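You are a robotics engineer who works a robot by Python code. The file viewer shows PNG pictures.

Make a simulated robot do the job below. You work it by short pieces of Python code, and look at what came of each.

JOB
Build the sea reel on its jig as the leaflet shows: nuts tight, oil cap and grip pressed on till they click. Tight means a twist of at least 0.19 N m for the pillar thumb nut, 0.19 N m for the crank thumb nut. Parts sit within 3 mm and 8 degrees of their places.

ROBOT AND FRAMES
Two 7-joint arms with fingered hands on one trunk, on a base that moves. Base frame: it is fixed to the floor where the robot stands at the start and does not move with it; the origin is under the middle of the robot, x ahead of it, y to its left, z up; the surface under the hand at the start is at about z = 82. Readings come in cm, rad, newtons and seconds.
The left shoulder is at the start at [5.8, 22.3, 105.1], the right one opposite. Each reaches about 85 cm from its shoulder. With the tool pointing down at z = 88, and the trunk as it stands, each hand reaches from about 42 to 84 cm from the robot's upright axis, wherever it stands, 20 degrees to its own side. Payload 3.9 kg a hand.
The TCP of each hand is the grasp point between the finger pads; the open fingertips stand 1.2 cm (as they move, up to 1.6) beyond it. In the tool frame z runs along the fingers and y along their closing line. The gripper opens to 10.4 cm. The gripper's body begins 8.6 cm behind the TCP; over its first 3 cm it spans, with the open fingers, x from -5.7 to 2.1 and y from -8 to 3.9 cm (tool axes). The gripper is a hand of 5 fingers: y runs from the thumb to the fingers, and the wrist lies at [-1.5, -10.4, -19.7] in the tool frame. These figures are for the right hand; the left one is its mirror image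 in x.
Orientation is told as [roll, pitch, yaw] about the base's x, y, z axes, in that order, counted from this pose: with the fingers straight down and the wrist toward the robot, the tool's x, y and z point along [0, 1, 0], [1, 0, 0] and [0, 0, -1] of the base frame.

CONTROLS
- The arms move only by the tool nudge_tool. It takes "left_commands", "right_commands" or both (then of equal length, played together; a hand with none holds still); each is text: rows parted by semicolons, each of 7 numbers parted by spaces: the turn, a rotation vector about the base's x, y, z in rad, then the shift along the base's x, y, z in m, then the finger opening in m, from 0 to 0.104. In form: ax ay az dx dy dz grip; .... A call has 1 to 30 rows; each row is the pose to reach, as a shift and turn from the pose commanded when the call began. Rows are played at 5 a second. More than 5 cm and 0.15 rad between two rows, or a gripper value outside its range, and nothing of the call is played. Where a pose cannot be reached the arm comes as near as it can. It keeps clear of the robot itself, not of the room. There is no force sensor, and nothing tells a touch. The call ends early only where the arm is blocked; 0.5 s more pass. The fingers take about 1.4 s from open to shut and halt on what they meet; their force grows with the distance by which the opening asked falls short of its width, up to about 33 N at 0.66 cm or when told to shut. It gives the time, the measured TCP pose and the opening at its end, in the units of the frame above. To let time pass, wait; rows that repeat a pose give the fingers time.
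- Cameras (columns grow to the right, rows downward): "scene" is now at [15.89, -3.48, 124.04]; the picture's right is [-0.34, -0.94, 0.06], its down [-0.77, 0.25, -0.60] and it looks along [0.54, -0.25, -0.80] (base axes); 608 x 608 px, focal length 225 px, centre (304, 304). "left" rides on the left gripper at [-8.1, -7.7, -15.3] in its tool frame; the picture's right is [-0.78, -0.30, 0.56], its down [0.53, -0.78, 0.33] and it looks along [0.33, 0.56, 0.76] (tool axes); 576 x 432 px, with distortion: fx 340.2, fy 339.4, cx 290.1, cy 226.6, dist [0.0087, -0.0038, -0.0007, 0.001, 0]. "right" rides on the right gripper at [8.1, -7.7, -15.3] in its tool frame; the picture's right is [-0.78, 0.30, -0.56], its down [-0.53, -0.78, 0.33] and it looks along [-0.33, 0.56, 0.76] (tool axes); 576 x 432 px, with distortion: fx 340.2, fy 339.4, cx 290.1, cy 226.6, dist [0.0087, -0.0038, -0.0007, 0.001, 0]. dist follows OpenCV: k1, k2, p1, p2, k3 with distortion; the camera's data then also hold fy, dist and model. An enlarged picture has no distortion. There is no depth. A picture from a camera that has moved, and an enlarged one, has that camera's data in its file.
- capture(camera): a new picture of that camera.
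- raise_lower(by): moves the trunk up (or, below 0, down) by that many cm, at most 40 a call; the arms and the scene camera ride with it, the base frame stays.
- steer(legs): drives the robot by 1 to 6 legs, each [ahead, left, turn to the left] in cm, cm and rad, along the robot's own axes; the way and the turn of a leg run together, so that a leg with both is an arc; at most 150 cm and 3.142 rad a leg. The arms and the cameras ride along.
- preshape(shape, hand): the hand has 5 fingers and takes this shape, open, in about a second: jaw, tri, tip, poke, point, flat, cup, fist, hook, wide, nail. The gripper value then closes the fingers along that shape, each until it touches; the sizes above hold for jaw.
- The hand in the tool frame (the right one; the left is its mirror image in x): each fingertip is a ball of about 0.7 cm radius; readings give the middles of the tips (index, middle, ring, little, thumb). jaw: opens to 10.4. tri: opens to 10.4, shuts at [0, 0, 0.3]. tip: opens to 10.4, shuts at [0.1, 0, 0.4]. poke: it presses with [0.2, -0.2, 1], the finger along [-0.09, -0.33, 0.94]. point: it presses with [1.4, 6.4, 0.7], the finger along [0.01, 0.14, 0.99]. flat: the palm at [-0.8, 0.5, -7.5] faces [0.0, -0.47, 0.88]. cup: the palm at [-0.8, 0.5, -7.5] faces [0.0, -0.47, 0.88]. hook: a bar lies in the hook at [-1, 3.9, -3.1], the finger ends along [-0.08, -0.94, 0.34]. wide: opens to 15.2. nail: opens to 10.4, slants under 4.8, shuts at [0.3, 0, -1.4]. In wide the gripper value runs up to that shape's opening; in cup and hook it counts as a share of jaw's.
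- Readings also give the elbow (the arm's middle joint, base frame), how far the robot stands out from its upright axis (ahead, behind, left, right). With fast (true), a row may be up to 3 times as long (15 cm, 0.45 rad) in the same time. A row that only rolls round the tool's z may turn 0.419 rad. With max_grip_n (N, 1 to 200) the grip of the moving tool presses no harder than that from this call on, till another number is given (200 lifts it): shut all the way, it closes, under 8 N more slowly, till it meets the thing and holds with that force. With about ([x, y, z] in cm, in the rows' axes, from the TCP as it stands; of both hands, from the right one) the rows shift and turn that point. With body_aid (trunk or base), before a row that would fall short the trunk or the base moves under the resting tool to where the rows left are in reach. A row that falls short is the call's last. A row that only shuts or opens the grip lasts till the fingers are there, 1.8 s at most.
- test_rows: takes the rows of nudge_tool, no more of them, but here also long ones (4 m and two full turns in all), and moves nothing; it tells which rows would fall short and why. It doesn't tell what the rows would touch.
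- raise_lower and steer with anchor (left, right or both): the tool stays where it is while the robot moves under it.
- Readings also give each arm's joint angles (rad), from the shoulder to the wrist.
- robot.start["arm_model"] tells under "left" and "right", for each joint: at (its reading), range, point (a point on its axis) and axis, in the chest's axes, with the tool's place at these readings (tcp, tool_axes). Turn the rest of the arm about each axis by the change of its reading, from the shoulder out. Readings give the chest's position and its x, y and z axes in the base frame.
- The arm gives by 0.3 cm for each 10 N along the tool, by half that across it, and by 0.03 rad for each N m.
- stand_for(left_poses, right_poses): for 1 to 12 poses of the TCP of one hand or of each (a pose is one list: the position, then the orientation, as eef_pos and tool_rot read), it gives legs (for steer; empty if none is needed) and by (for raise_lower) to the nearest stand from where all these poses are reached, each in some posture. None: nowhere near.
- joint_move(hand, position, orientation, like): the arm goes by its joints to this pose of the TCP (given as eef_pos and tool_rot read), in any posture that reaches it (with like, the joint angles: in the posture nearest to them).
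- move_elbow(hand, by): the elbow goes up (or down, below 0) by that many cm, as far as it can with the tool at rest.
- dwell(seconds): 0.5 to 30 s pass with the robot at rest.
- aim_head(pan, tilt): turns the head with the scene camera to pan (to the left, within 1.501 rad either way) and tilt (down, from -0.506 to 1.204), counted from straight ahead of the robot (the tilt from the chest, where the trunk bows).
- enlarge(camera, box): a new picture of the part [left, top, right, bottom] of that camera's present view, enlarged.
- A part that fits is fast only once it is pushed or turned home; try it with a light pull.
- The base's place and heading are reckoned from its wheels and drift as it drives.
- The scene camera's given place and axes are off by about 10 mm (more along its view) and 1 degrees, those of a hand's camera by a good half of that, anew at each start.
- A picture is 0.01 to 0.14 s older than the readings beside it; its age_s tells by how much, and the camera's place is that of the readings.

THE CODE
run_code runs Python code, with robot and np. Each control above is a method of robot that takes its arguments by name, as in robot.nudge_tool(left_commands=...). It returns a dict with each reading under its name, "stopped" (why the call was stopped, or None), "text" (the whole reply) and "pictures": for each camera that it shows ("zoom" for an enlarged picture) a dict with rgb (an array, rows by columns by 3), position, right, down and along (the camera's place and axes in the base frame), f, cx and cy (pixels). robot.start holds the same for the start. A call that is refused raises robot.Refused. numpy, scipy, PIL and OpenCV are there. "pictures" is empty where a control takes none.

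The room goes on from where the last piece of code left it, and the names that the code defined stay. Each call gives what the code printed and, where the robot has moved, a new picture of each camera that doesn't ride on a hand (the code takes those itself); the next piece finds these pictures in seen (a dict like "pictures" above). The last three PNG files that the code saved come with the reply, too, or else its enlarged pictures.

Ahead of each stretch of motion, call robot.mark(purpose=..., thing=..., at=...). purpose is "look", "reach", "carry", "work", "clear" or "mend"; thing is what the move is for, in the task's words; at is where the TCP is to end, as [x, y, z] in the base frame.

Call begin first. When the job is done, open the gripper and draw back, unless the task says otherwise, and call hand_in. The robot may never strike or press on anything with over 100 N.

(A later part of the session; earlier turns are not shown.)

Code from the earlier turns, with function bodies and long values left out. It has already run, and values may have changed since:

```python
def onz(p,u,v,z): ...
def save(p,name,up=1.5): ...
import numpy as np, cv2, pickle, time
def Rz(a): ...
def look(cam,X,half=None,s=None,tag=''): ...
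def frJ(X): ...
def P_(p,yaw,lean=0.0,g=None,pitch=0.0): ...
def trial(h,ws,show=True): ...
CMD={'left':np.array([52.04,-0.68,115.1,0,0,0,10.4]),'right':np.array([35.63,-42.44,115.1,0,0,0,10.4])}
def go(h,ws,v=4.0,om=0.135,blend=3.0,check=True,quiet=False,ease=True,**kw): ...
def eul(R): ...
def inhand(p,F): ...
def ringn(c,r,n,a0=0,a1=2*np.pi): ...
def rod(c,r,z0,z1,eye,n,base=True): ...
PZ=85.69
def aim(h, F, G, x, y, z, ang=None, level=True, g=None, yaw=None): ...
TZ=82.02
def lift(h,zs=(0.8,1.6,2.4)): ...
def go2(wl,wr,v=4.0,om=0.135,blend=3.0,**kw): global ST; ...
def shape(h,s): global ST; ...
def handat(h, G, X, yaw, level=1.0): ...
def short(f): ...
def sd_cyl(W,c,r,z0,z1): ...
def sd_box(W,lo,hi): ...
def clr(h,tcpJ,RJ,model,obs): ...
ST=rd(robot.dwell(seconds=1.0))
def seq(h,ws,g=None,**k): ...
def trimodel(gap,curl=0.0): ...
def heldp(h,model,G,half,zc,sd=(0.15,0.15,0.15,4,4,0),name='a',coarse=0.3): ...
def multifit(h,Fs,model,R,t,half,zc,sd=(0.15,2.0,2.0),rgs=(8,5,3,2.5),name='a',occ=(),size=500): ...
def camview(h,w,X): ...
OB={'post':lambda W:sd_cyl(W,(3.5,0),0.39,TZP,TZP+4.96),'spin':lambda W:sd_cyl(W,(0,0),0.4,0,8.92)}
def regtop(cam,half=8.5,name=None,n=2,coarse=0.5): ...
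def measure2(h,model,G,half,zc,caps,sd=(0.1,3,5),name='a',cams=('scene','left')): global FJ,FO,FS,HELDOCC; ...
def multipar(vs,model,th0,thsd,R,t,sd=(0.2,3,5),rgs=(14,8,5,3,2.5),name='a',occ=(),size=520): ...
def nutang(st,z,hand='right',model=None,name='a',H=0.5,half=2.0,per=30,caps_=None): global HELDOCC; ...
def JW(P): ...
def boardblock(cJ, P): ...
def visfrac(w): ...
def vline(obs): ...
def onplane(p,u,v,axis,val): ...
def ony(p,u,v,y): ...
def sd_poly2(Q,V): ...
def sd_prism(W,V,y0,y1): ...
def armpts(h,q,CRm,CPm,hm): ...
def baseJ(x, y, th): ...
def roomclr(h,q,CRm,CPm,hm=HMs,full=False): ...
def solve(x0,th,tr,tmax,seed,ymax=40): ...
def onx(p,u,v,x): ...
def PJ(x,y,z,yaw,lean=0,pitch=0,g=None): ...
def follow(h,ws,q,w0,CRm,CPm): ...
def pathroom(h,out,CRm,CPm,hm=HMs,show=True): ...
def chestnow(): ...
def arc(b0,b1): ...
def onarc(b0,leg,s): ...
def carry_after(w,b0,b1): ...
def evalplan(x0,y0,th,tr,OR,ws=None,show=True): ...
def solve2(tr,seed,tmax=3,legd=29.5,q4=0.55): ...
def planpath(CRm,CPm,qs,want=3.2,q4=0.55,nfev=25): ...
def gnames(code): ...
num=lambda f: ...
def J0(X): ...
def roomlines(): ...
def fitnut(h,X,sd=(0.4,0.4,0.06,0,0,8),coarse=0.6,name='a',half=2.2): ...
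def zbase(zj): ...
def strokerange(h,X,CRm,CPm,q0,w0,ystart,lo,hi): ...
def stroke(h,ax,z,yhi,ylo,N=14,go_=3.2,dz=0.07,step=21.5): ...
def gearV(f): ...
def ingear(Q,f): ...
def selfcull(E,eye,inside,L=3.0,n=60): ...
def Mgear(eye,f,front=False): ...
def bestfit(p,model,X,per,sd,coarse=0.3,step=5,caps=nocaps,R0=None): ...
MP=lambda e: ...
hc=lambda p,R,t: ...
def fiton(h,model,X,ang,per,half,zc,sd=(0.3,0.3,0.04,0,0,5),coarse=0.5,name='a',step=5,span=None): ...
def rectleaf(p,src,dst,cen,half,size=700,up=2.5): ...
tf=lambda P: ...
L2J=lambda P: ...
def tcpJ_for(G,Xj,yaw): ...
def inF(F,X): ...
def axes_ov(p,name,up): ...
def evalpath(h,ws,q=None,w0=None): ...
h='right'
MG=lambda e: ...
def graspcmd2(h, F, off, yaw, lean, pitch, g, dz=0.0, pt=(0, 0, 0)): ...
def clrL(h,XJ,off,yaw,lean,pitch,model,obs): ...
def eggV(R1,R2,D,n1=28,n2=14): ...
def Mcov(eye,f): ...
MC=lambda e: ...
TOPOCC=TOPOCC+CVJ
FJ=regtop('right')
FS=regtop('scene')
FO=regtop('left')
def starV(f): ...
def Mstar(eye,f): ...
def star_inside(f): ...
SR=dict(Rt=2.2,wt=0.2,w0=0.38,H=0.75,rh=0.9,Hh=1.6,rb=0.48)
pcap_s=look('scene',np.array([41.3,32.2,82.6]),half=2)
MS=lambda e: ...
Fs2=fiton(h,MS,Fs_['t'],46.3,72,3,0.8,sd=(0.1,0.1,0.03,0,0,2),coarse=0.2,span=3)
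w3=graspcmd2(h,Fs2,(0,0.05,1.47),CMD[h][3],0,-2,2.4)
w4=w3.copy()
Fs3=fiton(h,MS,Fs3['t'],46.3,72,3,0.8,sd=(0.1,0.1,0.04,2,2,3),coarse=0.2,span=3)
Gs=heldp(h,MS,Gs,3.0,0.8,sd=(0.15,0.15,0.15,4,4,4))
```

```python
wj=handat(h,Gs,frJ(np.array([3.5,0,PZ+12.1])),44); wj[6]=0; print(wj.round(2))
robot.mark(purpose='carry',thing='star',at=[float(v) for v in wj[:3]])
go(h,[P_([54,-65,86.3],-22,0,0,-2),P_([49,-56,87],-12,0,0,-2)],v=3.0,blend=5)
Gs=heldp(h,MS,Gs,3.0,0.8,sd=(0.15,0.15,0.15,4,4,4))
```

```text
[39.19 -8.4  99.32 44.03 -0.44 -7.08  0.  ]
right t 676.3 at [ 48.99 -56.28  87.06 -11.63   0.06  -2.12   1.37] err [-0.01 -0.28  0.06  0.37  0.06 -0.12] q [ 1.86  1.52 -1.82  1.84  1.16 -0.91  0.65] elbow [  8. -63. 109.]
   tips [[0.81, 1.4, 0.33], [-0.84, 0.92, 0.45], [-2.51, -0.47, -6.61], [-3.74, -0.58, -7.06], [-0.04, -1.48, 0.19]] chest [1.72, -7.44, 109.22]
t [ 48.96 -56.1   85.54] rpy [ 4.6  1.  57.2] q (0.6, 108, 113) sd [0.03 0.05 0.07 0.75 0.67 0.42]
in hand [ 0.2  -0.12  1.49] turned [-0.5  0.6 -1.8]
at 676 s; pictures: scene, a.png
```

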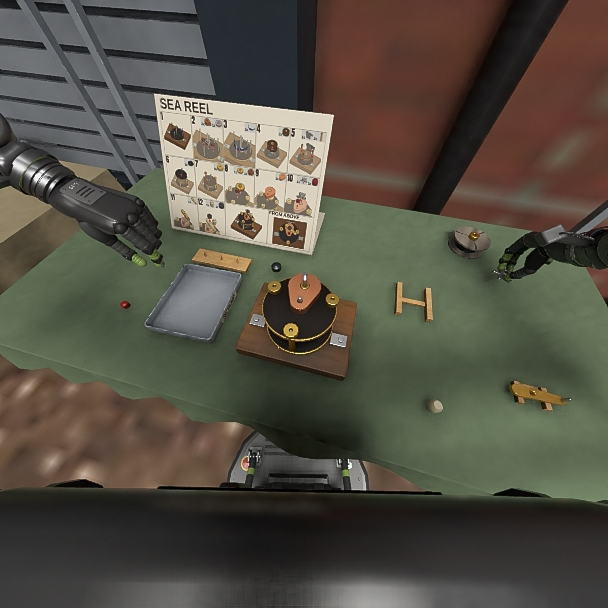

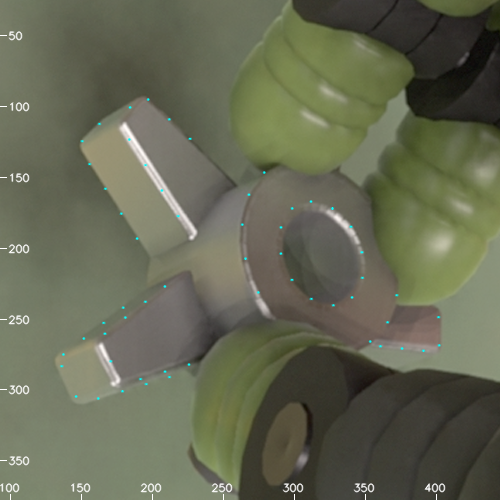

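```python
wj=handat(h,Gs,frJ(np.array([3.5,0,PZ+12.1])),42); wj[6]=0; wj[:2]+=[-0.08,0.27]; print(wj.round(2))
ws_all=[P_([50,-36,96],10,0,0,-4),P_([44,-17,101],35,0,0,-6),wj+[0,0,1.2,0,0,0,0],wj]
ok,mar,out=evalpath(h,ws_all+[wj-[0,0,4.1,0,0,0,0]]); best=pathroom(h,out[::2],*chestnow(),show=False)
t_=trial(h,ws_all+[wj-[0,0,4.1,0,0,0,0]],show=False)[1][:200]
print(ok,mar.round(2),best['board'],t_)
assert t_.startswith('every')
go(h,ws_all,v=3.2,blend=5)
SRC=[((0,0,0.5),(0,0,1.0),0.95)]+[((0,0,0.35),(1.9*np.cos(a),1.9*np.sin(a),0.35),0.45) for a in np.arange(5)*2*np.pi/5]
Gs,Fq=measure2(h,MS,Gs,3.0,0.8,SRC,sd=(0.1,3,3))
print(Fq['t'].round(2),eul(Fq['R']).round(1))
```

```text
[39.15 -8.11 99.28 42.06 -0.79 -6.64  0.  ]
True [0.89 1.03 0.75 0.18 1.48 0.91 1.86] (18.6, 'hand', [12.0, -9.0, 100.0]) every row is in reach
right t 680.9 at [39.29 -8.56 99.35 42.74 -0.74 -6.7   1.45] err [ 0.14 -0.45  0.07  0.68  0.05 -0.07] q [ 2.09  0.65 -1.64  2.3   1.26 -1.05  1.07] elbow [ 30. -48. 119.]
   tips [[0.81, 1.4, 0.33], [-0.9, 0.9, 0.32], [-2.51, -0.47, -6.61], [-3.74, -0.58, -7.06], [-0.01, -1.52, 0.31]] chest [1.76, -7.25, 109.46]
t [35.78 -7.46 85.65] rpy [  0.   -0.3 -15.1] q (0.24, 294, 327) sd [0.01 0.01 0.02 0.09 0.12 0.12]
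t [35.89 -7.31 85.66] rpy [ -0.2  -0.6 -14.8] q (0.48, 618, 624) sd [0.02 0.01 0.04 0.09 0.09 0.09]
t [35.73 -7.51 85.78] rpy [ -0.3  -0.3 -15.1] q (0.27, 644, 650) sd [0.01 0.03 0.01 0.05 0.06 0.09]
hand only: part in jig [ 3.62  0.04 12.1 ] [  0.2  -0.2 126.5]
t [ 3.61  0.01 12.05] rpy [  0.5  -0.3 128.1] q [('right', 0.79, 116), ('scene', 0.97, 107), ('left', 0.7, 69)] sd [0.01 0.01 0.01 0.3  0.28 0.21]
   in hand [ 0.19 -0.15  1.54] shift [-0.01 -0.03  0.05] turned [ 0.2  0.3 -1.6]
[ 3.61  0.01 12.05] [  0.5  -0.3 128.1]
at 681 s; pictures: scene, a.png
```

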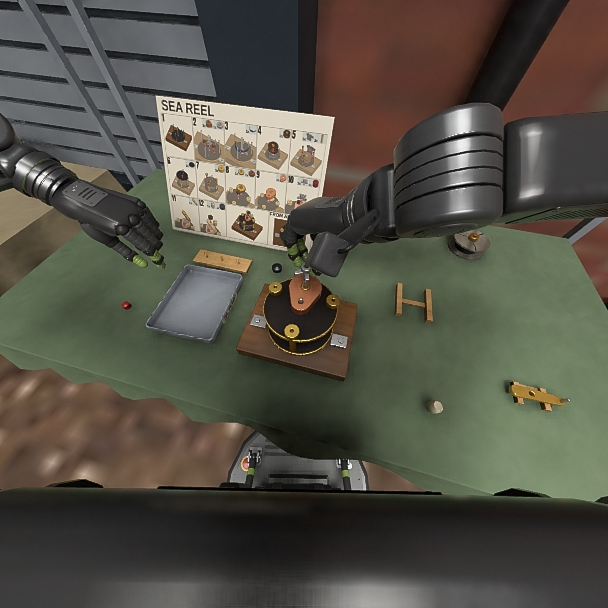

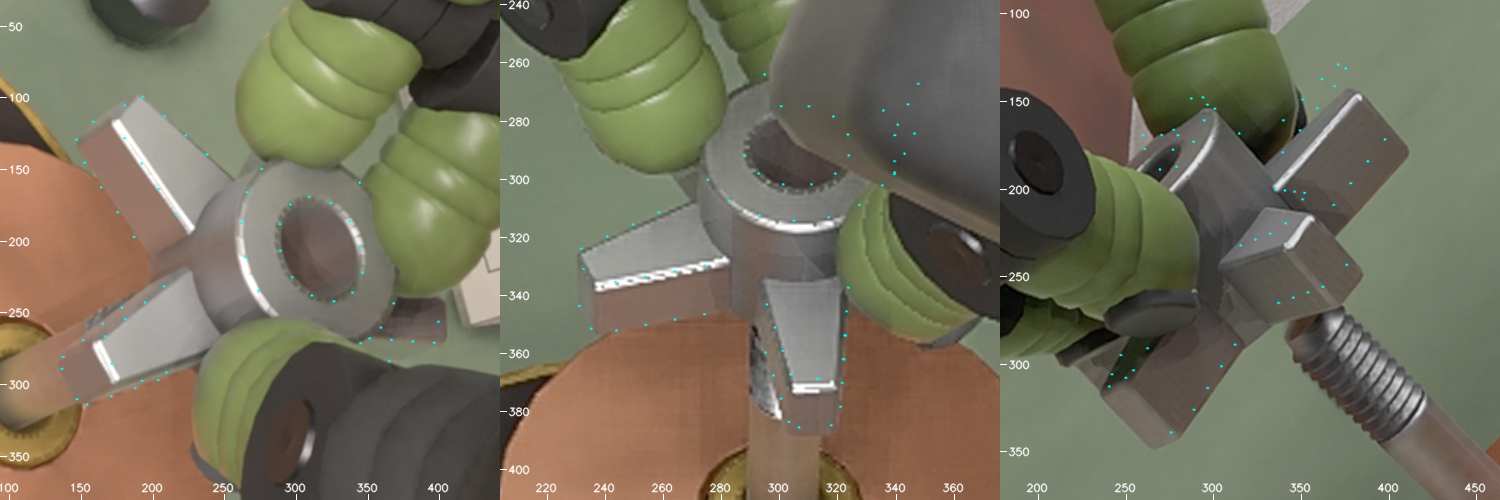

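```python
pins=[((3.5,0,8),(3.5,0,11.15),0.4),((0,0,7.6),(0,0,8.6),0.42)]
def wide(h,model,R,t,half,zc,sd=(0.25,4,4),rgs=(18,12,8,5,3,2.5),cams=('scene','left'),occ=None):
    Fs={h:FJ}
    for c in cams: Fs[c]=FS if c=='scene' else FO
    return multifit(h,Fs,model,R,np.array(t,float),half,zc,sd=sd,rgs=rgs,occ=(TOPOCC+pins) if occ is None else occ)
Gs2,Fq2=wide(h,MS,Fq['R'],Fq['t']+[0.12,0.03,-0.2],3.0,0.8)
print(Gs2[1].round(2))
```

```text
t [ 3.76  0.04 11.92] rpy [ -2.7   1.3 127.6] q [('right', 0.72, 116), ('scene', 0.98, 109), ('left', 0.8, 100)] sd [0.01 0.01 0.01 0.26 0.22 0.19]
[ 0.09 -0.06  1.68]
at 681 s; pictures: a.png
```

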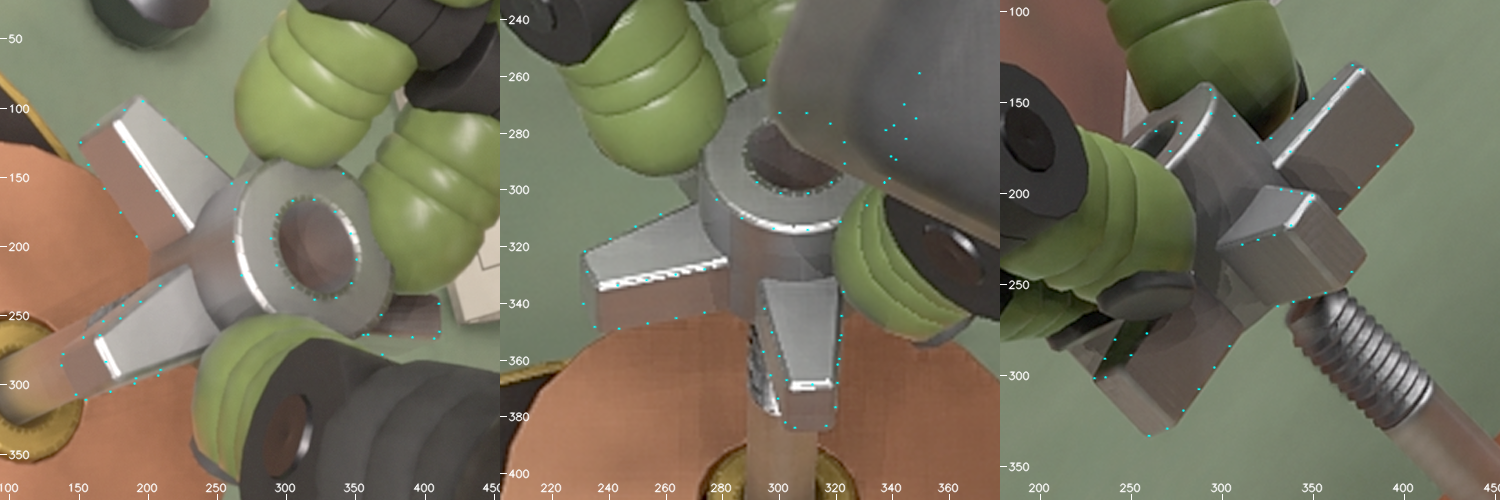

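```python
def maskedmodel(base,f0,inside):
    cache={}
    def m(eye,f):
        E=base(eye,f); P=np.concatenate([e[0] for e in E]); T=np.concatenate([e[1] for e in E])
        key=tuple(np.round(eye,3))
        if key not in cache:
            E0=base(eye,f0); P0=np.concatenate([e[0] for e in E0]); d=eye-P0; d/=np.linalg.norm(d,axis=1)[:,None]
            Q=P0[:,None]+np.linspace(0.03,3,60)[None,:,None]*d[:,None]; cache[key]=~inside(Q).any(1)
        k=cache[key]
        return [(P[k],T[k])] if len(k)==len(P) else [(P,T)]
    return m
Fm=multipar(Fq2['views'],maskedmodel(Mstar,dict(SR),star_inside(dict(SR))),SR,dict(Rt=0.05,wt=0.03,w0=0.05,H=0.08,rh=0.03,Hh=0.08,rb=0.03),Fq2['R'],Fq2['t'],sd=(0.1,3,3),rgs=(6,4,3,2.5),name='a',occ=TOPOCC+pins)
```

```text
t [ 3.74  0.04 11.88] rpy [ -2.9   0.8 127.6] q [('right', 0.63, 116), ('scene', 0.82, 108), ('left', 0.42, 107)] sd [0.01 0.01 0.01 0.24 0.21 0.2 ]
{'Rt': 2.172, 'wt': 0.221, 'w0': 0.421, 'H': 0.766, 'rh': 0.948, 'Hh': 1.594, 'rb': 0.497}
at 681 s; pictures: a.png
```

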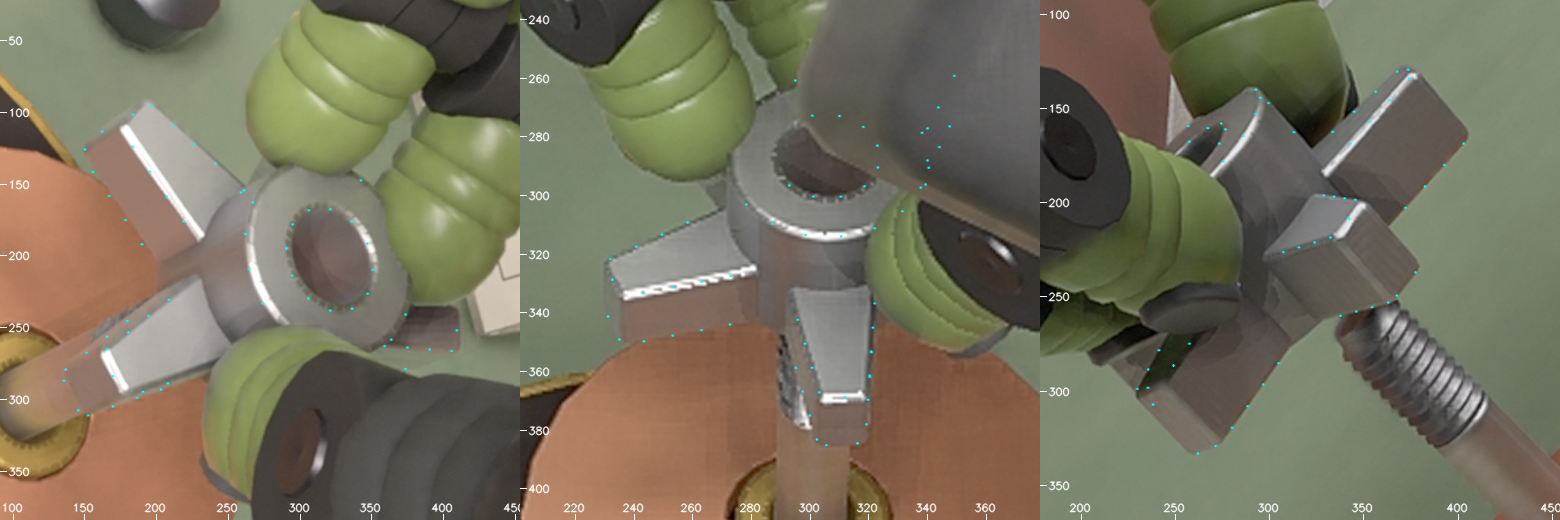

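```python
SR.update(Rt=2.175,wt=0.22,w0=0.42,H=0.78,rh=0.948,Hh=1.6,rb=0.495)
Gs=inhand(Fq2['views'][0],Fm); print(Gs[1].round(2))
w=aim(h,FJ,Gs,3.5,0,11.6,ang=126,g=0); print(w.round(2))
robot.mark(purpose='carry',thing='star',at=[float(v) for v in w[:3]])
seq(h,[(CMD[h]+w)/2,w])
Gs,Fq=measure2(h,MS,Gs,3.0,0.8,SRC,sd=(0.08,2,3))
print(Fq['t'].round(2),eul(Fq['R']).round(1))
```

```text
[ 0.1  -0.08  1.71]
[39.   -8.08 99.   40.23  0.98 -4.14  0.  ]
right t 681.7 at [39.11 -8.54 99.   40.68  0.74 -4.18  1.45] err [ 0.11 -0.46 -0.    0.45 -0.23 -0.04] q [ 2.09  0.63 -1.64  2.28  1.31 -1.08  1.08] elbow [ 30. -48. 120.]
t [35.78 -7.42 85.59] rpy [  0.   -0.3 -15.1] q (0.27, 321, 336) sd [0.01 0.01 0.02 0.1  0.1  0.11]
t [35.9  -7.29 85.66] rpy [ -0.3  -0.6 -14.8] q (0.28, 609, 614) sd [0.02 0.01 0.04 0.09 0.09 0.09]
t [35.75 -7.5  85.79] rpy [ -0.3  -0.3 -15.1] q (0.28, 642, 648) sd [0.01 0.03 0.01 0.05 0.06 0.08]
hand only: part in jig [ 3.51 -0.12 11.59] [  0.    0.3 125.8]
t [ 3.5  -0.12 11.58] rpy [  0.1   0.2 125.7] q [('right', 0.59, 117), ('scene', 0.99, 120), ('left', 0.29, 102)] sd [0.01 0.01 0.01 0.24 0.2  0.17]
   in hand [ 0.11 -0.09  1.72] shift [ 0.01 -0.01  0.  ] turned [-0.   0.1  0.1]
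[ 3.5  -0.12 11.58] [  0.1   0.2 125.7]
at 682 s; pictures: scene, a.png
```

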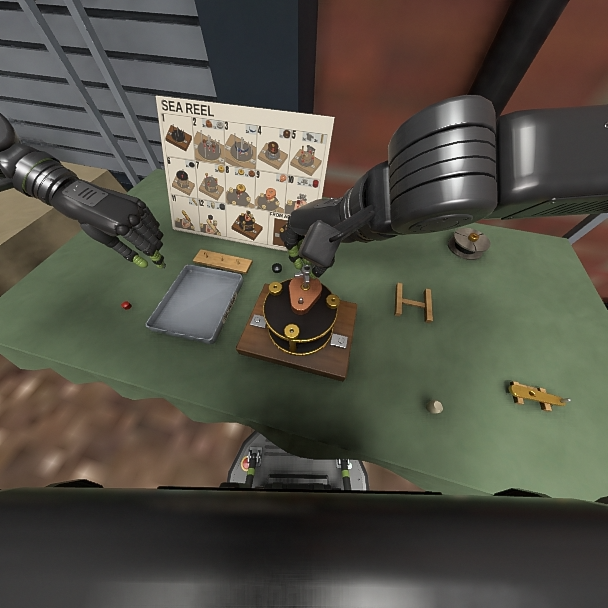

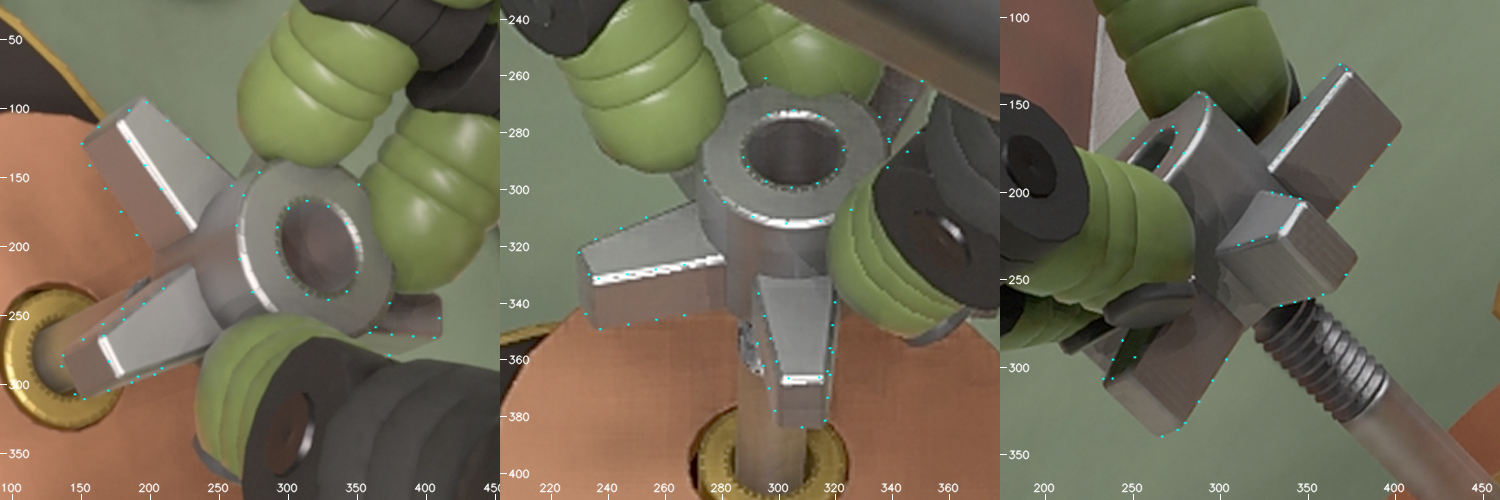

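```python
ws=[aim(h,FJ,Gs,3.5,0,z,ang=126,g=0) for z in (11.55,11.35,11.05,10.6)]
robot.mark(purpose='carry',thing='star',at=[float(v) for v in ws[-1][:3]])
seq(h,ws)
Gs,Fq=measure2(h,MS,Gs,3.0,0.8,SRC,sd=(0.08,2,3))
print(Fq['t'].round(2),eul(Fq['R']).round(1))
```

```text
right t 682.9 at [39.05 -8.37 98.02 40.74  0.86 -4.07  1.45] err [ 0.01 -0.4   0.    0.18 -0.26  0.21] q [ 2.07  0.63 -1.65  2.29  1.27 -1.07  1.1 ] elbow [ 31. -48. 119.]
t [35.68 -7.35 85.63] rpy [ -0.1  -0.4 -15. ] q (0.48, 312, 322) sd [0.01 0.01 0.02 0.1  0.09 0.11]
t [35.9  -7.29 85.65] rpy [ -0.3  -0.6 -14.7] q (0.49, 603, 604) sd [0.02 0.01 0.04 0.09 0.09 0.1 ]
t [35.74 -7.49 85.78] rpy [ -0.3  -0.3 -15.1] q (0.27, 642, 649) sd [0.01 0.03 0.01 0.05 0.06 0.08]
hand only: part in jig [ 3.54 -0.03 10.56] [  0.2   0.  125.6]
t [ 3.54 -0.02 10.56] rpy [  0.1   0.1 125.5] q [('right', 0.72, 117), ('scene', 0.7, 110), ('left', 0.28, 98)] sd [0.01 0.01 0.01 0.25 0.22 0.18]
   in hand [ 0.11 -0.09  1.72] shift [ 0.01  0.   -0.  ] turned [-0.1 -0.1  0.1]
[ 3.54 -0.02 10.56] [  0.1   0.1 125.5]
at 683 s; pictures: scene, a.png
```

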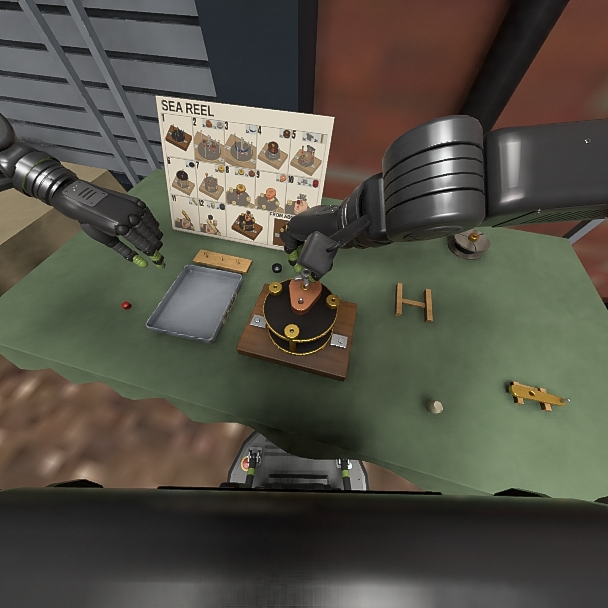

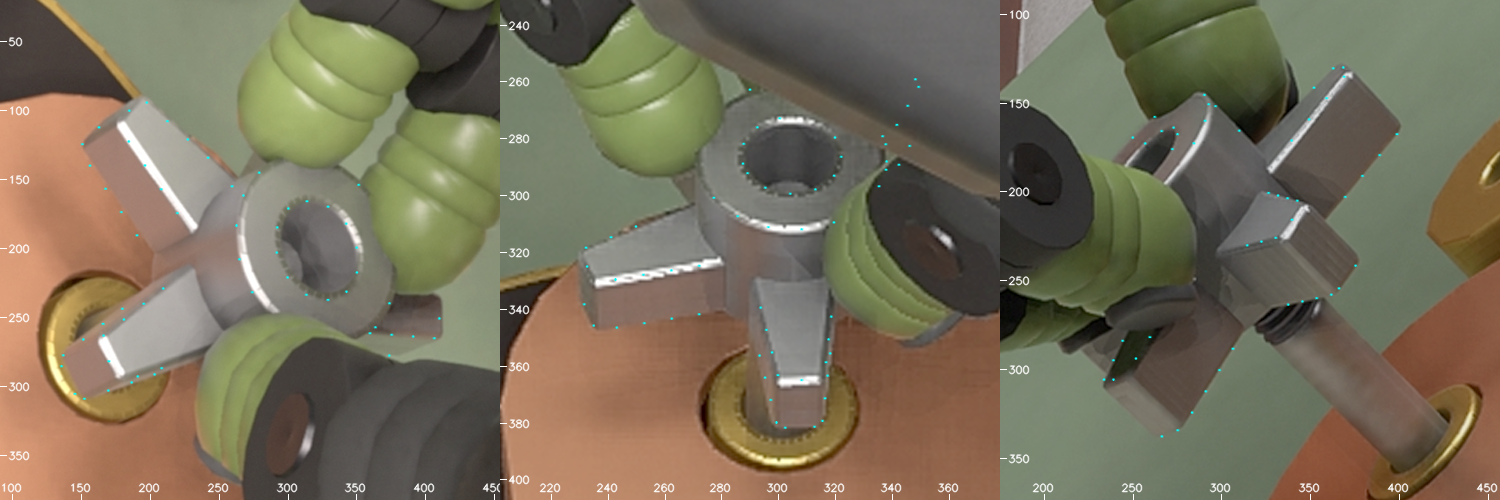

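```python
ws=[aim(h,FJ,Gs,3.5,0,z,ang=126,g=0) for z in (10.1,9.4,8.8,8.35,8.08)]
robot.mark(purpose='carry',thing='star',at=[float(v) for v in ws[-1][:3]])
seq(h,ws)
Gs,Fq=measure2(h,MS,Gs,3.0,0.8,SRC,sd=(0.08,2,3))
print(Fq['t'].round(2),eul(Fq['R']).round(1))
```

```text
right t 684.2 at [39.12 -8.29 95.64 41.6   1.2  -4.35  1.46] err [ 0.09 -0.34  0.11  0.57  0.04  0.03] q [ 2.    0.63 -1.68  2.31  1.18 -1.04  1.12] elbow [ 31. -48. 117.]
t [35.75 -7.32 85.57] rpy [ -0.   -0.4 -15. ] q (0.31, 270, 283) sd [0.01 0.01 0.02 0.1  0.1  0.15]
t [35.89 -7.29 85.69] rpy [ -0.3  -0.7 -14.7] q (0.31, 578, 587) sd [0.02 0.01 0.04 0.09 0.09 0.09]
t [35.74 -7.53 85.77] rpy [ -0.3  -0.3 -15. ] q (0.45, 609, 615) sd [0.01 0.03 0.01 0.05 0.06 0.09]
hand only: part in jig [3.45 0.03 8.19] [ -0.1  -0.3 126.4]
t [3.45 0.02 8.2 ] rpy [  0.1  -0.1 126.5] q [('right', 0.64, 116), ('scene', 0.55, 105), ('left', 0.45, 103)] sd [0.01 0.01 0.01 0.26 0.23 0.19]
   in hand [ 0.11 -0.1   1.71] shift [-0.   -0.01 -0.01] turned [ 0.2 -0.1 -0. ]
[3.45 0.02 8.2 ] [  0.1  -0.1 126.5]
at 684 s; pictures: scene, a.png
```

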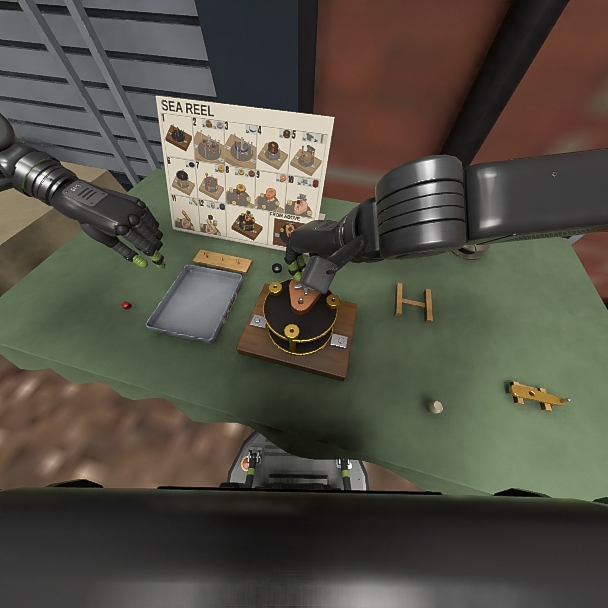

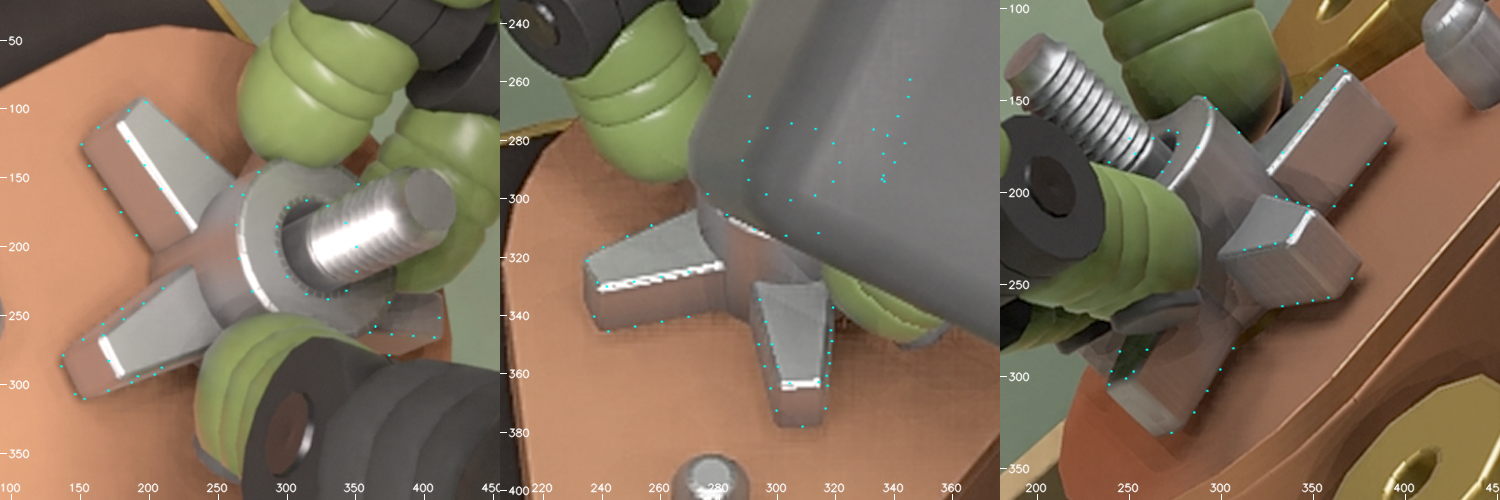

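```python
wa=CMD[h].copy()
robot.mark(purpose='clear',thing='star',at=[float(wa[0]),float(wa[1]),float(wa[2]+4.5)])
wb=wa.copy(); wb[6]=2.9; wb[2]-=0.06
ups=[]
for dz in (0.6,1.8,3.2,4.5):
    u_=wb.copy(); u_[2]+=dz; ups.append(u_)
seq(h,[wb]+ups)
FJ=regtop('right'); FS=regtop('scene'); FO=regtop('left')
G_,Fp=wide('right',MS,Rz(np.radians(126)),[3.5,0,8.08],3.0,0.8,sd=(0.1,2,4),rgs=(8,5,3,2.5))
RW=P_([42,-35,96],102.5,0,3.0,-12)
print(camview('right',RW,frJ(np.array([0,0,PZ+9])))[0], camview('left',CMD['left'],frJ(np.array([0,0,PZ+9])))[0])
print(trial('right',[P_([41,-14,101],55,0,3,-6),RW],show=False)[1][:200])
def Mcap(eye,f):
    b=np.arctan2(eye[1],eye[0])
    return [ringn((0,0,f['H']),f['R'],36),ringn((0,0,0),f['R'],14,b-1.25,b+1.25)]+rod((0,0),f['R'],0.08,f['H']-0.08,eye,6,False)
CAP=dict(R=0.8,H=1.1)
Xc=onz(pcap_s,347/1.2,350/1.2,TZ+1.1); print(Xc)
Fm=multipar([pcap_s],Mcap,CAP,dict(R=0.05,H=0.2),np.eye(3),np.r_[Xc[:2],TZ],sd=(0.1,0.5,0),rgs=(6,4,3,2.5),name='b',size=500)
```

```text
right t 686.4 at [ 39.12  -8.14 100.    41.48   1.09  -4.41   2.94] err [ 0.09 -0.19  0.03  0.46 -0.08 -0.03] q [ 2.1   0.63 -1.62  2.26  1.35 -1.07  1.05] elbow [ 30. -48. 120.]
t [35.75 -7.27 85.71] rpy [ -0.   -0.4 -15.1] q (0.3, 322, 349) sd [0.01 0.01 0.02 0.1  0.11 0.11]
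t [35.88 -7.29 85.67] rpy [ -0.3  -0.6 -14.7] q (0.49, 621, 631) sd [0.02 0.01 0.04 0.09 0.09 0.1 ]
t [35.76 -7.48 85.78] rpy [ -0.3  -0.3 -15.1] q (0.27, 626, 648) sd [0.01 0.03 0.01 0.05 0.06 0.09]
t [3.46 0.04 8.1 ] rpy [ -0.2  -0.9 127. ] q [('right', 0.61, 176), ('scene', 0.65, 187), ('left', 0.39, 159)] sd [0.   0.   0.   0.19 0.17 0.13]
[[325.  93.  43.]] [[256.  90.  43.]]
every row is in reach
[41.518 32.498 83.12 ]
t [41.54 32.54 82.07] rpy [ 0. -0. -0.] q [('scene', 0.23, 62)] sd [0.04 0.06 0.07 0.48 0.48 0.  ]
{'R': 0.787, 'H': 1.058}
at 686 s; pictures: scene, a.png, b.png
```

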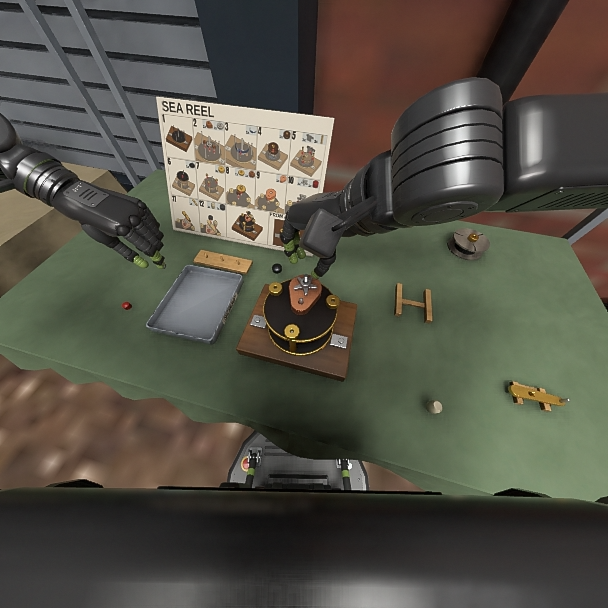

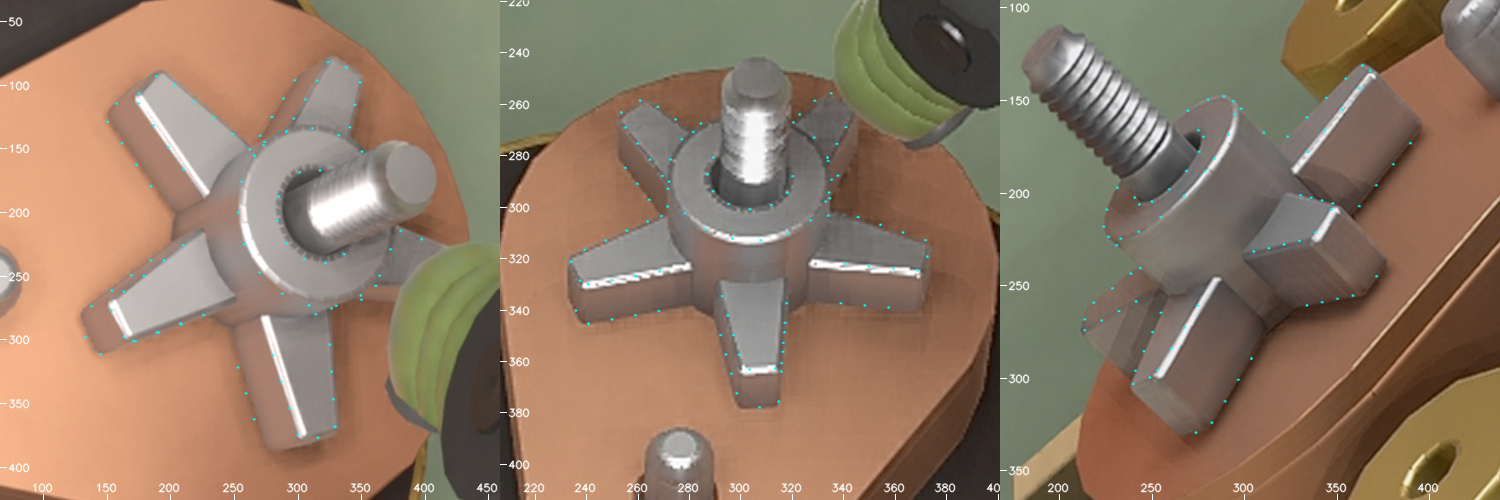

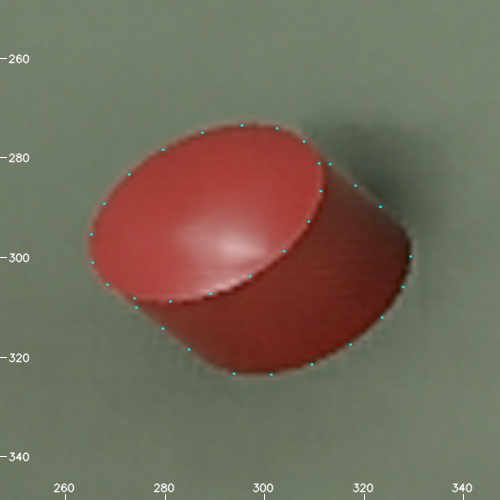

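```python
SRJ=[(np.array([3.5,0,8.1])+Rz(np.radians(127))@np.array(a),np.array([3.5,0,8.1])+Rz(np.radians(127))@np.array(b),r) for a,b,r in SRC]
TOPOCC=TOPOCC+SRJ
wl=[P_([42,27,92],-110,0,3.0,-6),P_([41.5,32.5,87.0],-120,0,3.0,0)]
wr=[P_([41,-14,101],55,0,3,-6),RW]
print(trial('left',wl+[P_([41.5,32.5,83.1],-120,0,3.0,0)],show=False)[1][:200])
ok,mar,out=evalpath('left',wl); best=pathroom('left',out[::2],*chestnow(),show=False); print(ok,mar.round(2),best['board'],best['poleN'])
robot.mark(purpose='reach',thing='oil cap',at=[41.5,32.5,87.0])
go2(wl,wr,blend=5)
shape('left','tri')
pc_l=look('left',np.array([41.5,32.5,TZ+0.6]),half=1.6)
save(pc_l,'b',1.3)
Fm=multipar([pc_l],Mcap,CAP,dict(R=0.03,H=0.1),np.eye(3),np.r_[41.5,32.5,TZ],sd=(0.3,0.3,0),rgs=(40,25,14,8,5,3,2.5),name='a',size=500)
```

```text
every row is in reach
True [1.   1.31 0.67 0.87 0.38 0.37 1.11] (24.3, 'hand', [-4.0, 39.0, 88.0]) (19.9, 'fore', [-4.0, 39.0, 88.0])
left t 689.5 at [  41.57   31.99   86.91 -119.98    0.06   -0.11    2.66] err [ 0.07 -0.51 -0.09  0.02  0.06 -0.11] q [ 1.9   1.26 -1.89  1.49  2.26 -1.64 -1.87] elbow [ 18.  45. 110.]
   tips [[-0.1, 2.18, 0.43], [0.86, -0.43, -4.72], [2.52, -0.64, -5.45], [3.64, -0.8, -6.24], [-0.1, -2.18, 0.26]] chest [1.81, -7.09, 108.91]
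right t 689.5 at [ 42.07 -35.26  96.22 103.02  -0.29 -12.15   2.94] err [ 0.07 -0.26  0.22  0.52 -0.29 -0.15] q [ 1.71  1.2  -1.44  1.65  2.42 -1.51 -1.33] elbow [ 19. -60. 109.]
t [41.46 32.61 81.93] rpy [-0.  0. -0.] q [('left', 0.23, 62)] sd [0.04 0.12 0.25 0.28 0.26 0.  ]
{'R': 0.799, 'H': 1.051}
at 691 s; pictures: scene, b.png, a.png
```

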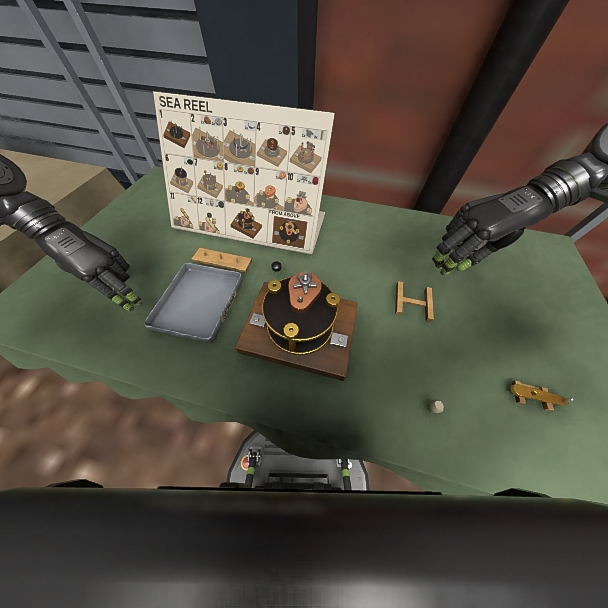

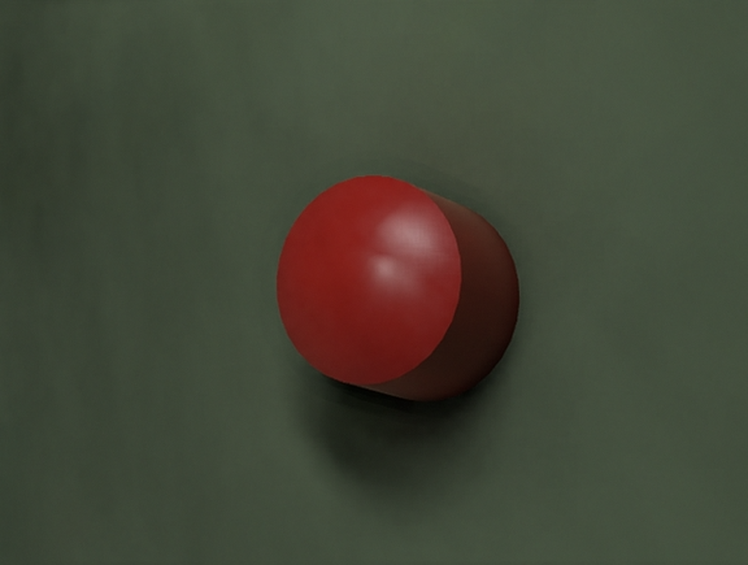

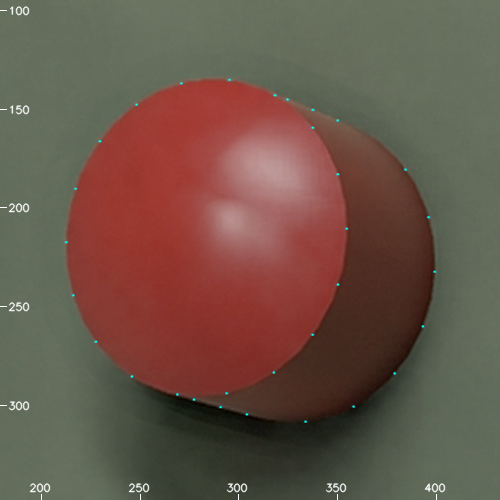

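```python
CAP.update(R=0.8,H=1.05); MCAP=lambda e: Mcap(e,CAP)
h='left'
Fk=fiton(h,MCAP,np.r_[41.47,32.6,TZ],0,360,1.6,0.6,sd=(0.2,0.2,0.03,0,0,0),coarse=0.2,span=0)
w1=graspcmd2(h,Fk,(0,0.05,1.1),-120,0,-1.5,3.0,dz=1.2); print(w1.round(2))
robot.mark(purpose='reach',thing='oil cap',at=[float(v) for v in w1[:3]])
w0=CMD[h].copy(); ws=[]
for s,g in ((0.25,8.5),(0.5,6.5),(0.7,4.8),(0.88,3.6),(1,3.0)):
    w=w0+(w1-w0)*s; w[6]=g; ws.append(w)
seq(h,ws)
print(ST['left_finger_gap'],ST['left_fingertips'])
Fk=fiton(h,MCAP,Fk['t'],0,360,1.6,0.6,sd=(0.2,0.2,0.03,0,0,0),coarse=0.2,span=0)
```

```text
t [41.45 32.65 82.01] rpy [0. 0. 0.] q (0.25, 62, 62) sd [0.01 0.02 0.03 0.   0.   0.  ]
part [41.45 32.65 82.01] [0. 0. 0.] (0.25, 62, 62) in tool [-0.45 -0.53  4.83]
[  41.42   33.24   84.47 -120.      0.     -1.5     3.  ]
left t 692.1 at [  41.52   32.56   84.43 -119.92    0.17   -1.2     3.05] err [ 0.1  -0.68 -0.04  0.08  0.17  0.3 ] q [ 1.83  1.25 -1.9   1.45  2.27 -1.62 -1.94] elbow [ 19.  45. 110.]
3.05 [[-0.82, 2.1, 0.39], [0.89, 2.11, 0.28], [2.51, -0.58, -5.55], [3.6, -0.76, -6.29], [-0.11, -1.71, 0.22]]
t [41.49 32.47 82.01] rpy [0. 0. 0.] q (0.24, 42, 42) sd [0.01 0.02 0.03 0.   0.   0.  ]
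part [41.49 32.47 82.01] [0. 0. 0.] (0.24, 42, 42) in tool [0.06 0.03 2.36]
at 692 s; pictures: scene, a.png
```

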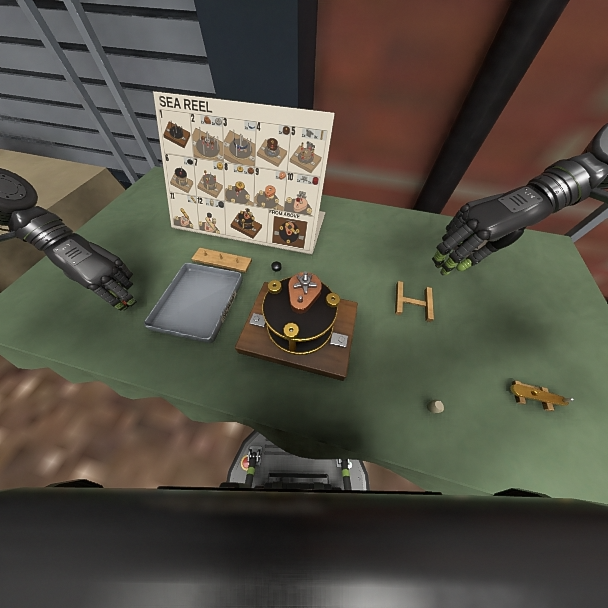

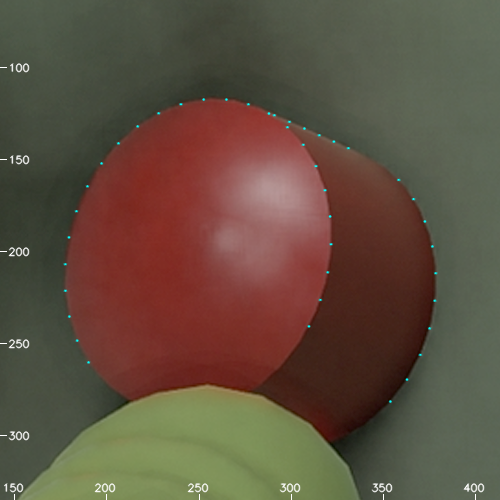

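```python
w2=graspcmd2(h,Fk,(0,0.1,1.08),-120,0,-2.3,2.7); print(w2.round(2))
robot.mark(purpose='reach',thing='oil cap',at=[float(v) for v in w2[:3]])
w0=CMD[h].copy(); w4=w2.copy(); w4[6]=0
seq(h,[w0+(w2-w0)*0.6,w2,w2,w4,w4,w4,w4,w4,w4],max_grip_n=10)
print(ST['left_finger_gap'],ST['left_fingertips'])
Fk3=fiton(h,MCAP,Fk['t'],0,360,1.6,0.6,sd=(0.15,0.15,0.04,2,2,0),coarse=0.3,span=0)
```

```text
[  41.5    33.26   83.19 -120.      0.     -2.3     2.7 ]
left t 695.2 at [  41.75   32.66   83.28 -120.15    0.11   -2.23    0.64] err [ 0.25 -0.6   0.09 -0.15  0.11  0.07] q [ 1.8   1.24 -1.9   1.42  2.28 -1.6  -1.97] elbow [ 19.  45. 109.]
0.64 [[-0.9, 0.67, 0.4], [0.93, 0.76, 0.31], [2.44, -0.63, -6.53], [3.62, -0.56, -6.98], [-0.04, -1.5, 0.34]]
t [41.86 32.72 82.01] rpy [-1.2 -0.2  0. ] q (0.52, 15, 15) sd [0.02 0.04 0.04 1.59 1.38 0.  ]
part [41.86 32.72 82.01] [-1.2 -0.2  0. ] (0.52, 15, 15) in tool [ 0.17 -0.2   1.22]
at 695 s; pictures: scene, a.png
```

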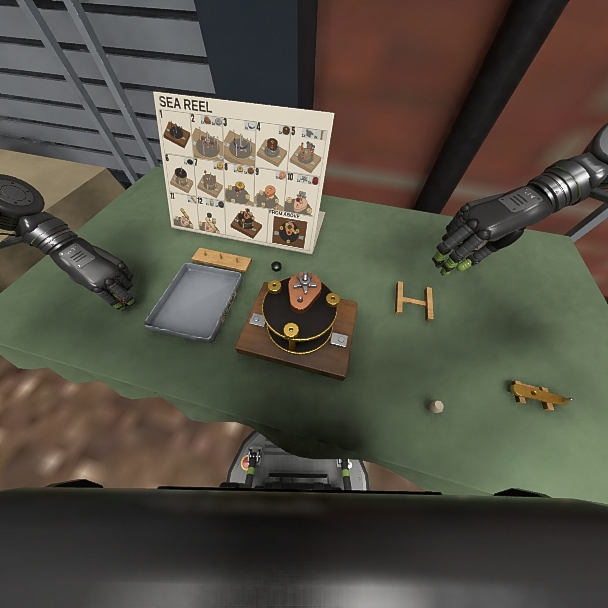

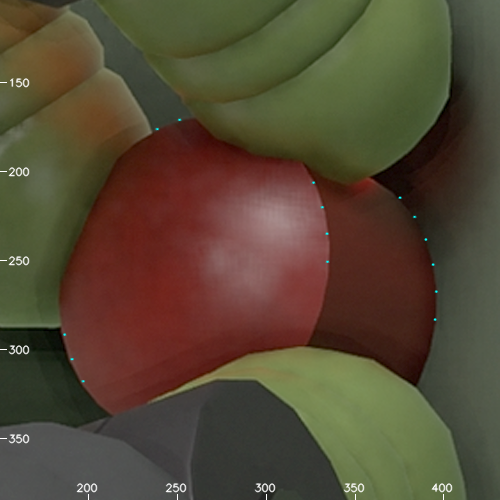

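```python
Gk=inhand(Fk3['views'][0],Fk3)
robot.mark(purpose='carry',thing='oil cap',at=[float(CMD[h][0]),float(CMD[h][1]),float(CMD[h][2]+2.0)])
lift(h,(0.6,1.3,2.0))
print(ST['left_finger_gap'],ST['left_fingertips'])
Gk=heldp(h,MCAP,Gk,1.6,0.6,sd=(0.15,0.15,0.1,3,3,0))
def sd_star(W):
    X=(W-np.array([3.5,0,0]))@Rz(np.radians(127))
    d=sd_cyl(W,(3.5,0),0.95,8.0,9.7)
    for k in range(5):
        Y=X@Rz(k*2*np.pi/5); d=np.minimum(d,sd_box(Y,(0.5,-0.3,8.0),(2.18,0.3,8.88)))
    return d
OB3=dict(OB); OB3.pop('spin'); OB3['star']=sd_star
for yaw in (-165,-150,-135,-120,-105):
    print(yaw,[clrL(h,[0,0,8.01],Gk[1],yaw,0,-2.3,trimodel(g),OB3)[:3] for g in (0.8,2.6)])
print(short(clr)[:500])
```

```text
left t 696.4 at [  41.68   32.72   85.2  -120.09    0.11   -2.29    0.63] err [ 0.18 -0.54  0.01 -0.09  0.11  0.01] q [ 1.83  1.25 -1.87  1.43  2.28 -1.65 -1.94] elbow [ 19.  45. 110.]
   tips [[-0.9, 0.67, 0.4], [0.93, 0.76, 0.31], [2.53, -0.51, -6.49], [3.73, -0.62, -6.96], [0.06, -1.51, 0.27]] chest [1.82, -7.08, 108.91]
0.63 [[-0.9, 0.67, 0.4], [0.93, 0.76, 0.31], [2.53, -0.51, -6.49], [3.73, -0.62, -6.96], [0.06, -1.51, 0.27]]
t [41.83 32.78 83.94] rpy [-0.7 -0.3  0. ] q (0.48, 16, 16) sd [0.03 0.06 0.08 2.04 1.69 0.  ]
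in hand [ 0.16 -0.2   1.2 ] turned [ 0.6 -0.2 -0. ]
-165 [[(0.4, 'star:3'), (0.75, 'post:4'), (2.45, 'nF:0')], [(-0.27, 'star:3'), (0.68, 'post:4'), (1.78, 'nF:0')]]
-150 [[(0.53, 'star:3'), (1.41, 'post:4'), (2.46, 'nF:0')], [(-0.12, 'star:3'), (1.45, 'post:4'), (1.92, 'nF:0')]]
-135 [[(0.74, 'star:6'), (1.56, 'post:10'), (2.53, 'nF:0')], [(0.34, 'star:3'), (1.56, 'post:10'), (2.04, 'nL:3')]]
-120 [[(0.4, 'star:6'), (1.2, 'post:10'), (2.63, 'nR:6')], [(0.84, 'star:3'), (1.2, 'post:10'), (2.06, 'nL:3')]]
-105 [[(0.07, 'star:6'), (1.02, 'post:10'), (2.58, 'nR:7')], [(0.55, 'star:6'), (1.02, 'post:10'), (1.94, 'nR:6')]]
model unpack_sequence =>P, rs; P, h 'right' bool(==) if_false 1 jump_forward -1 1 1 L3 * =>P, P; RJ .T @ tcpJ + =>W; L0 =>out; obs .items + NULL|self call0 get_iter for_iter unpack_sequence =>n, f; f W call1 rs - =>d, out; .append + NULL|self round + NULL float + NULL d .min + NULL|self call0 call1 2 call2 n ':' + str + NULL d .argmin + NULL|self call0 9 // call1 + L2 call1 pop_top jump_backward end_for pop_top sorted + NULL out call1 RET;
at 696 s; pictures: scene, a.png
```

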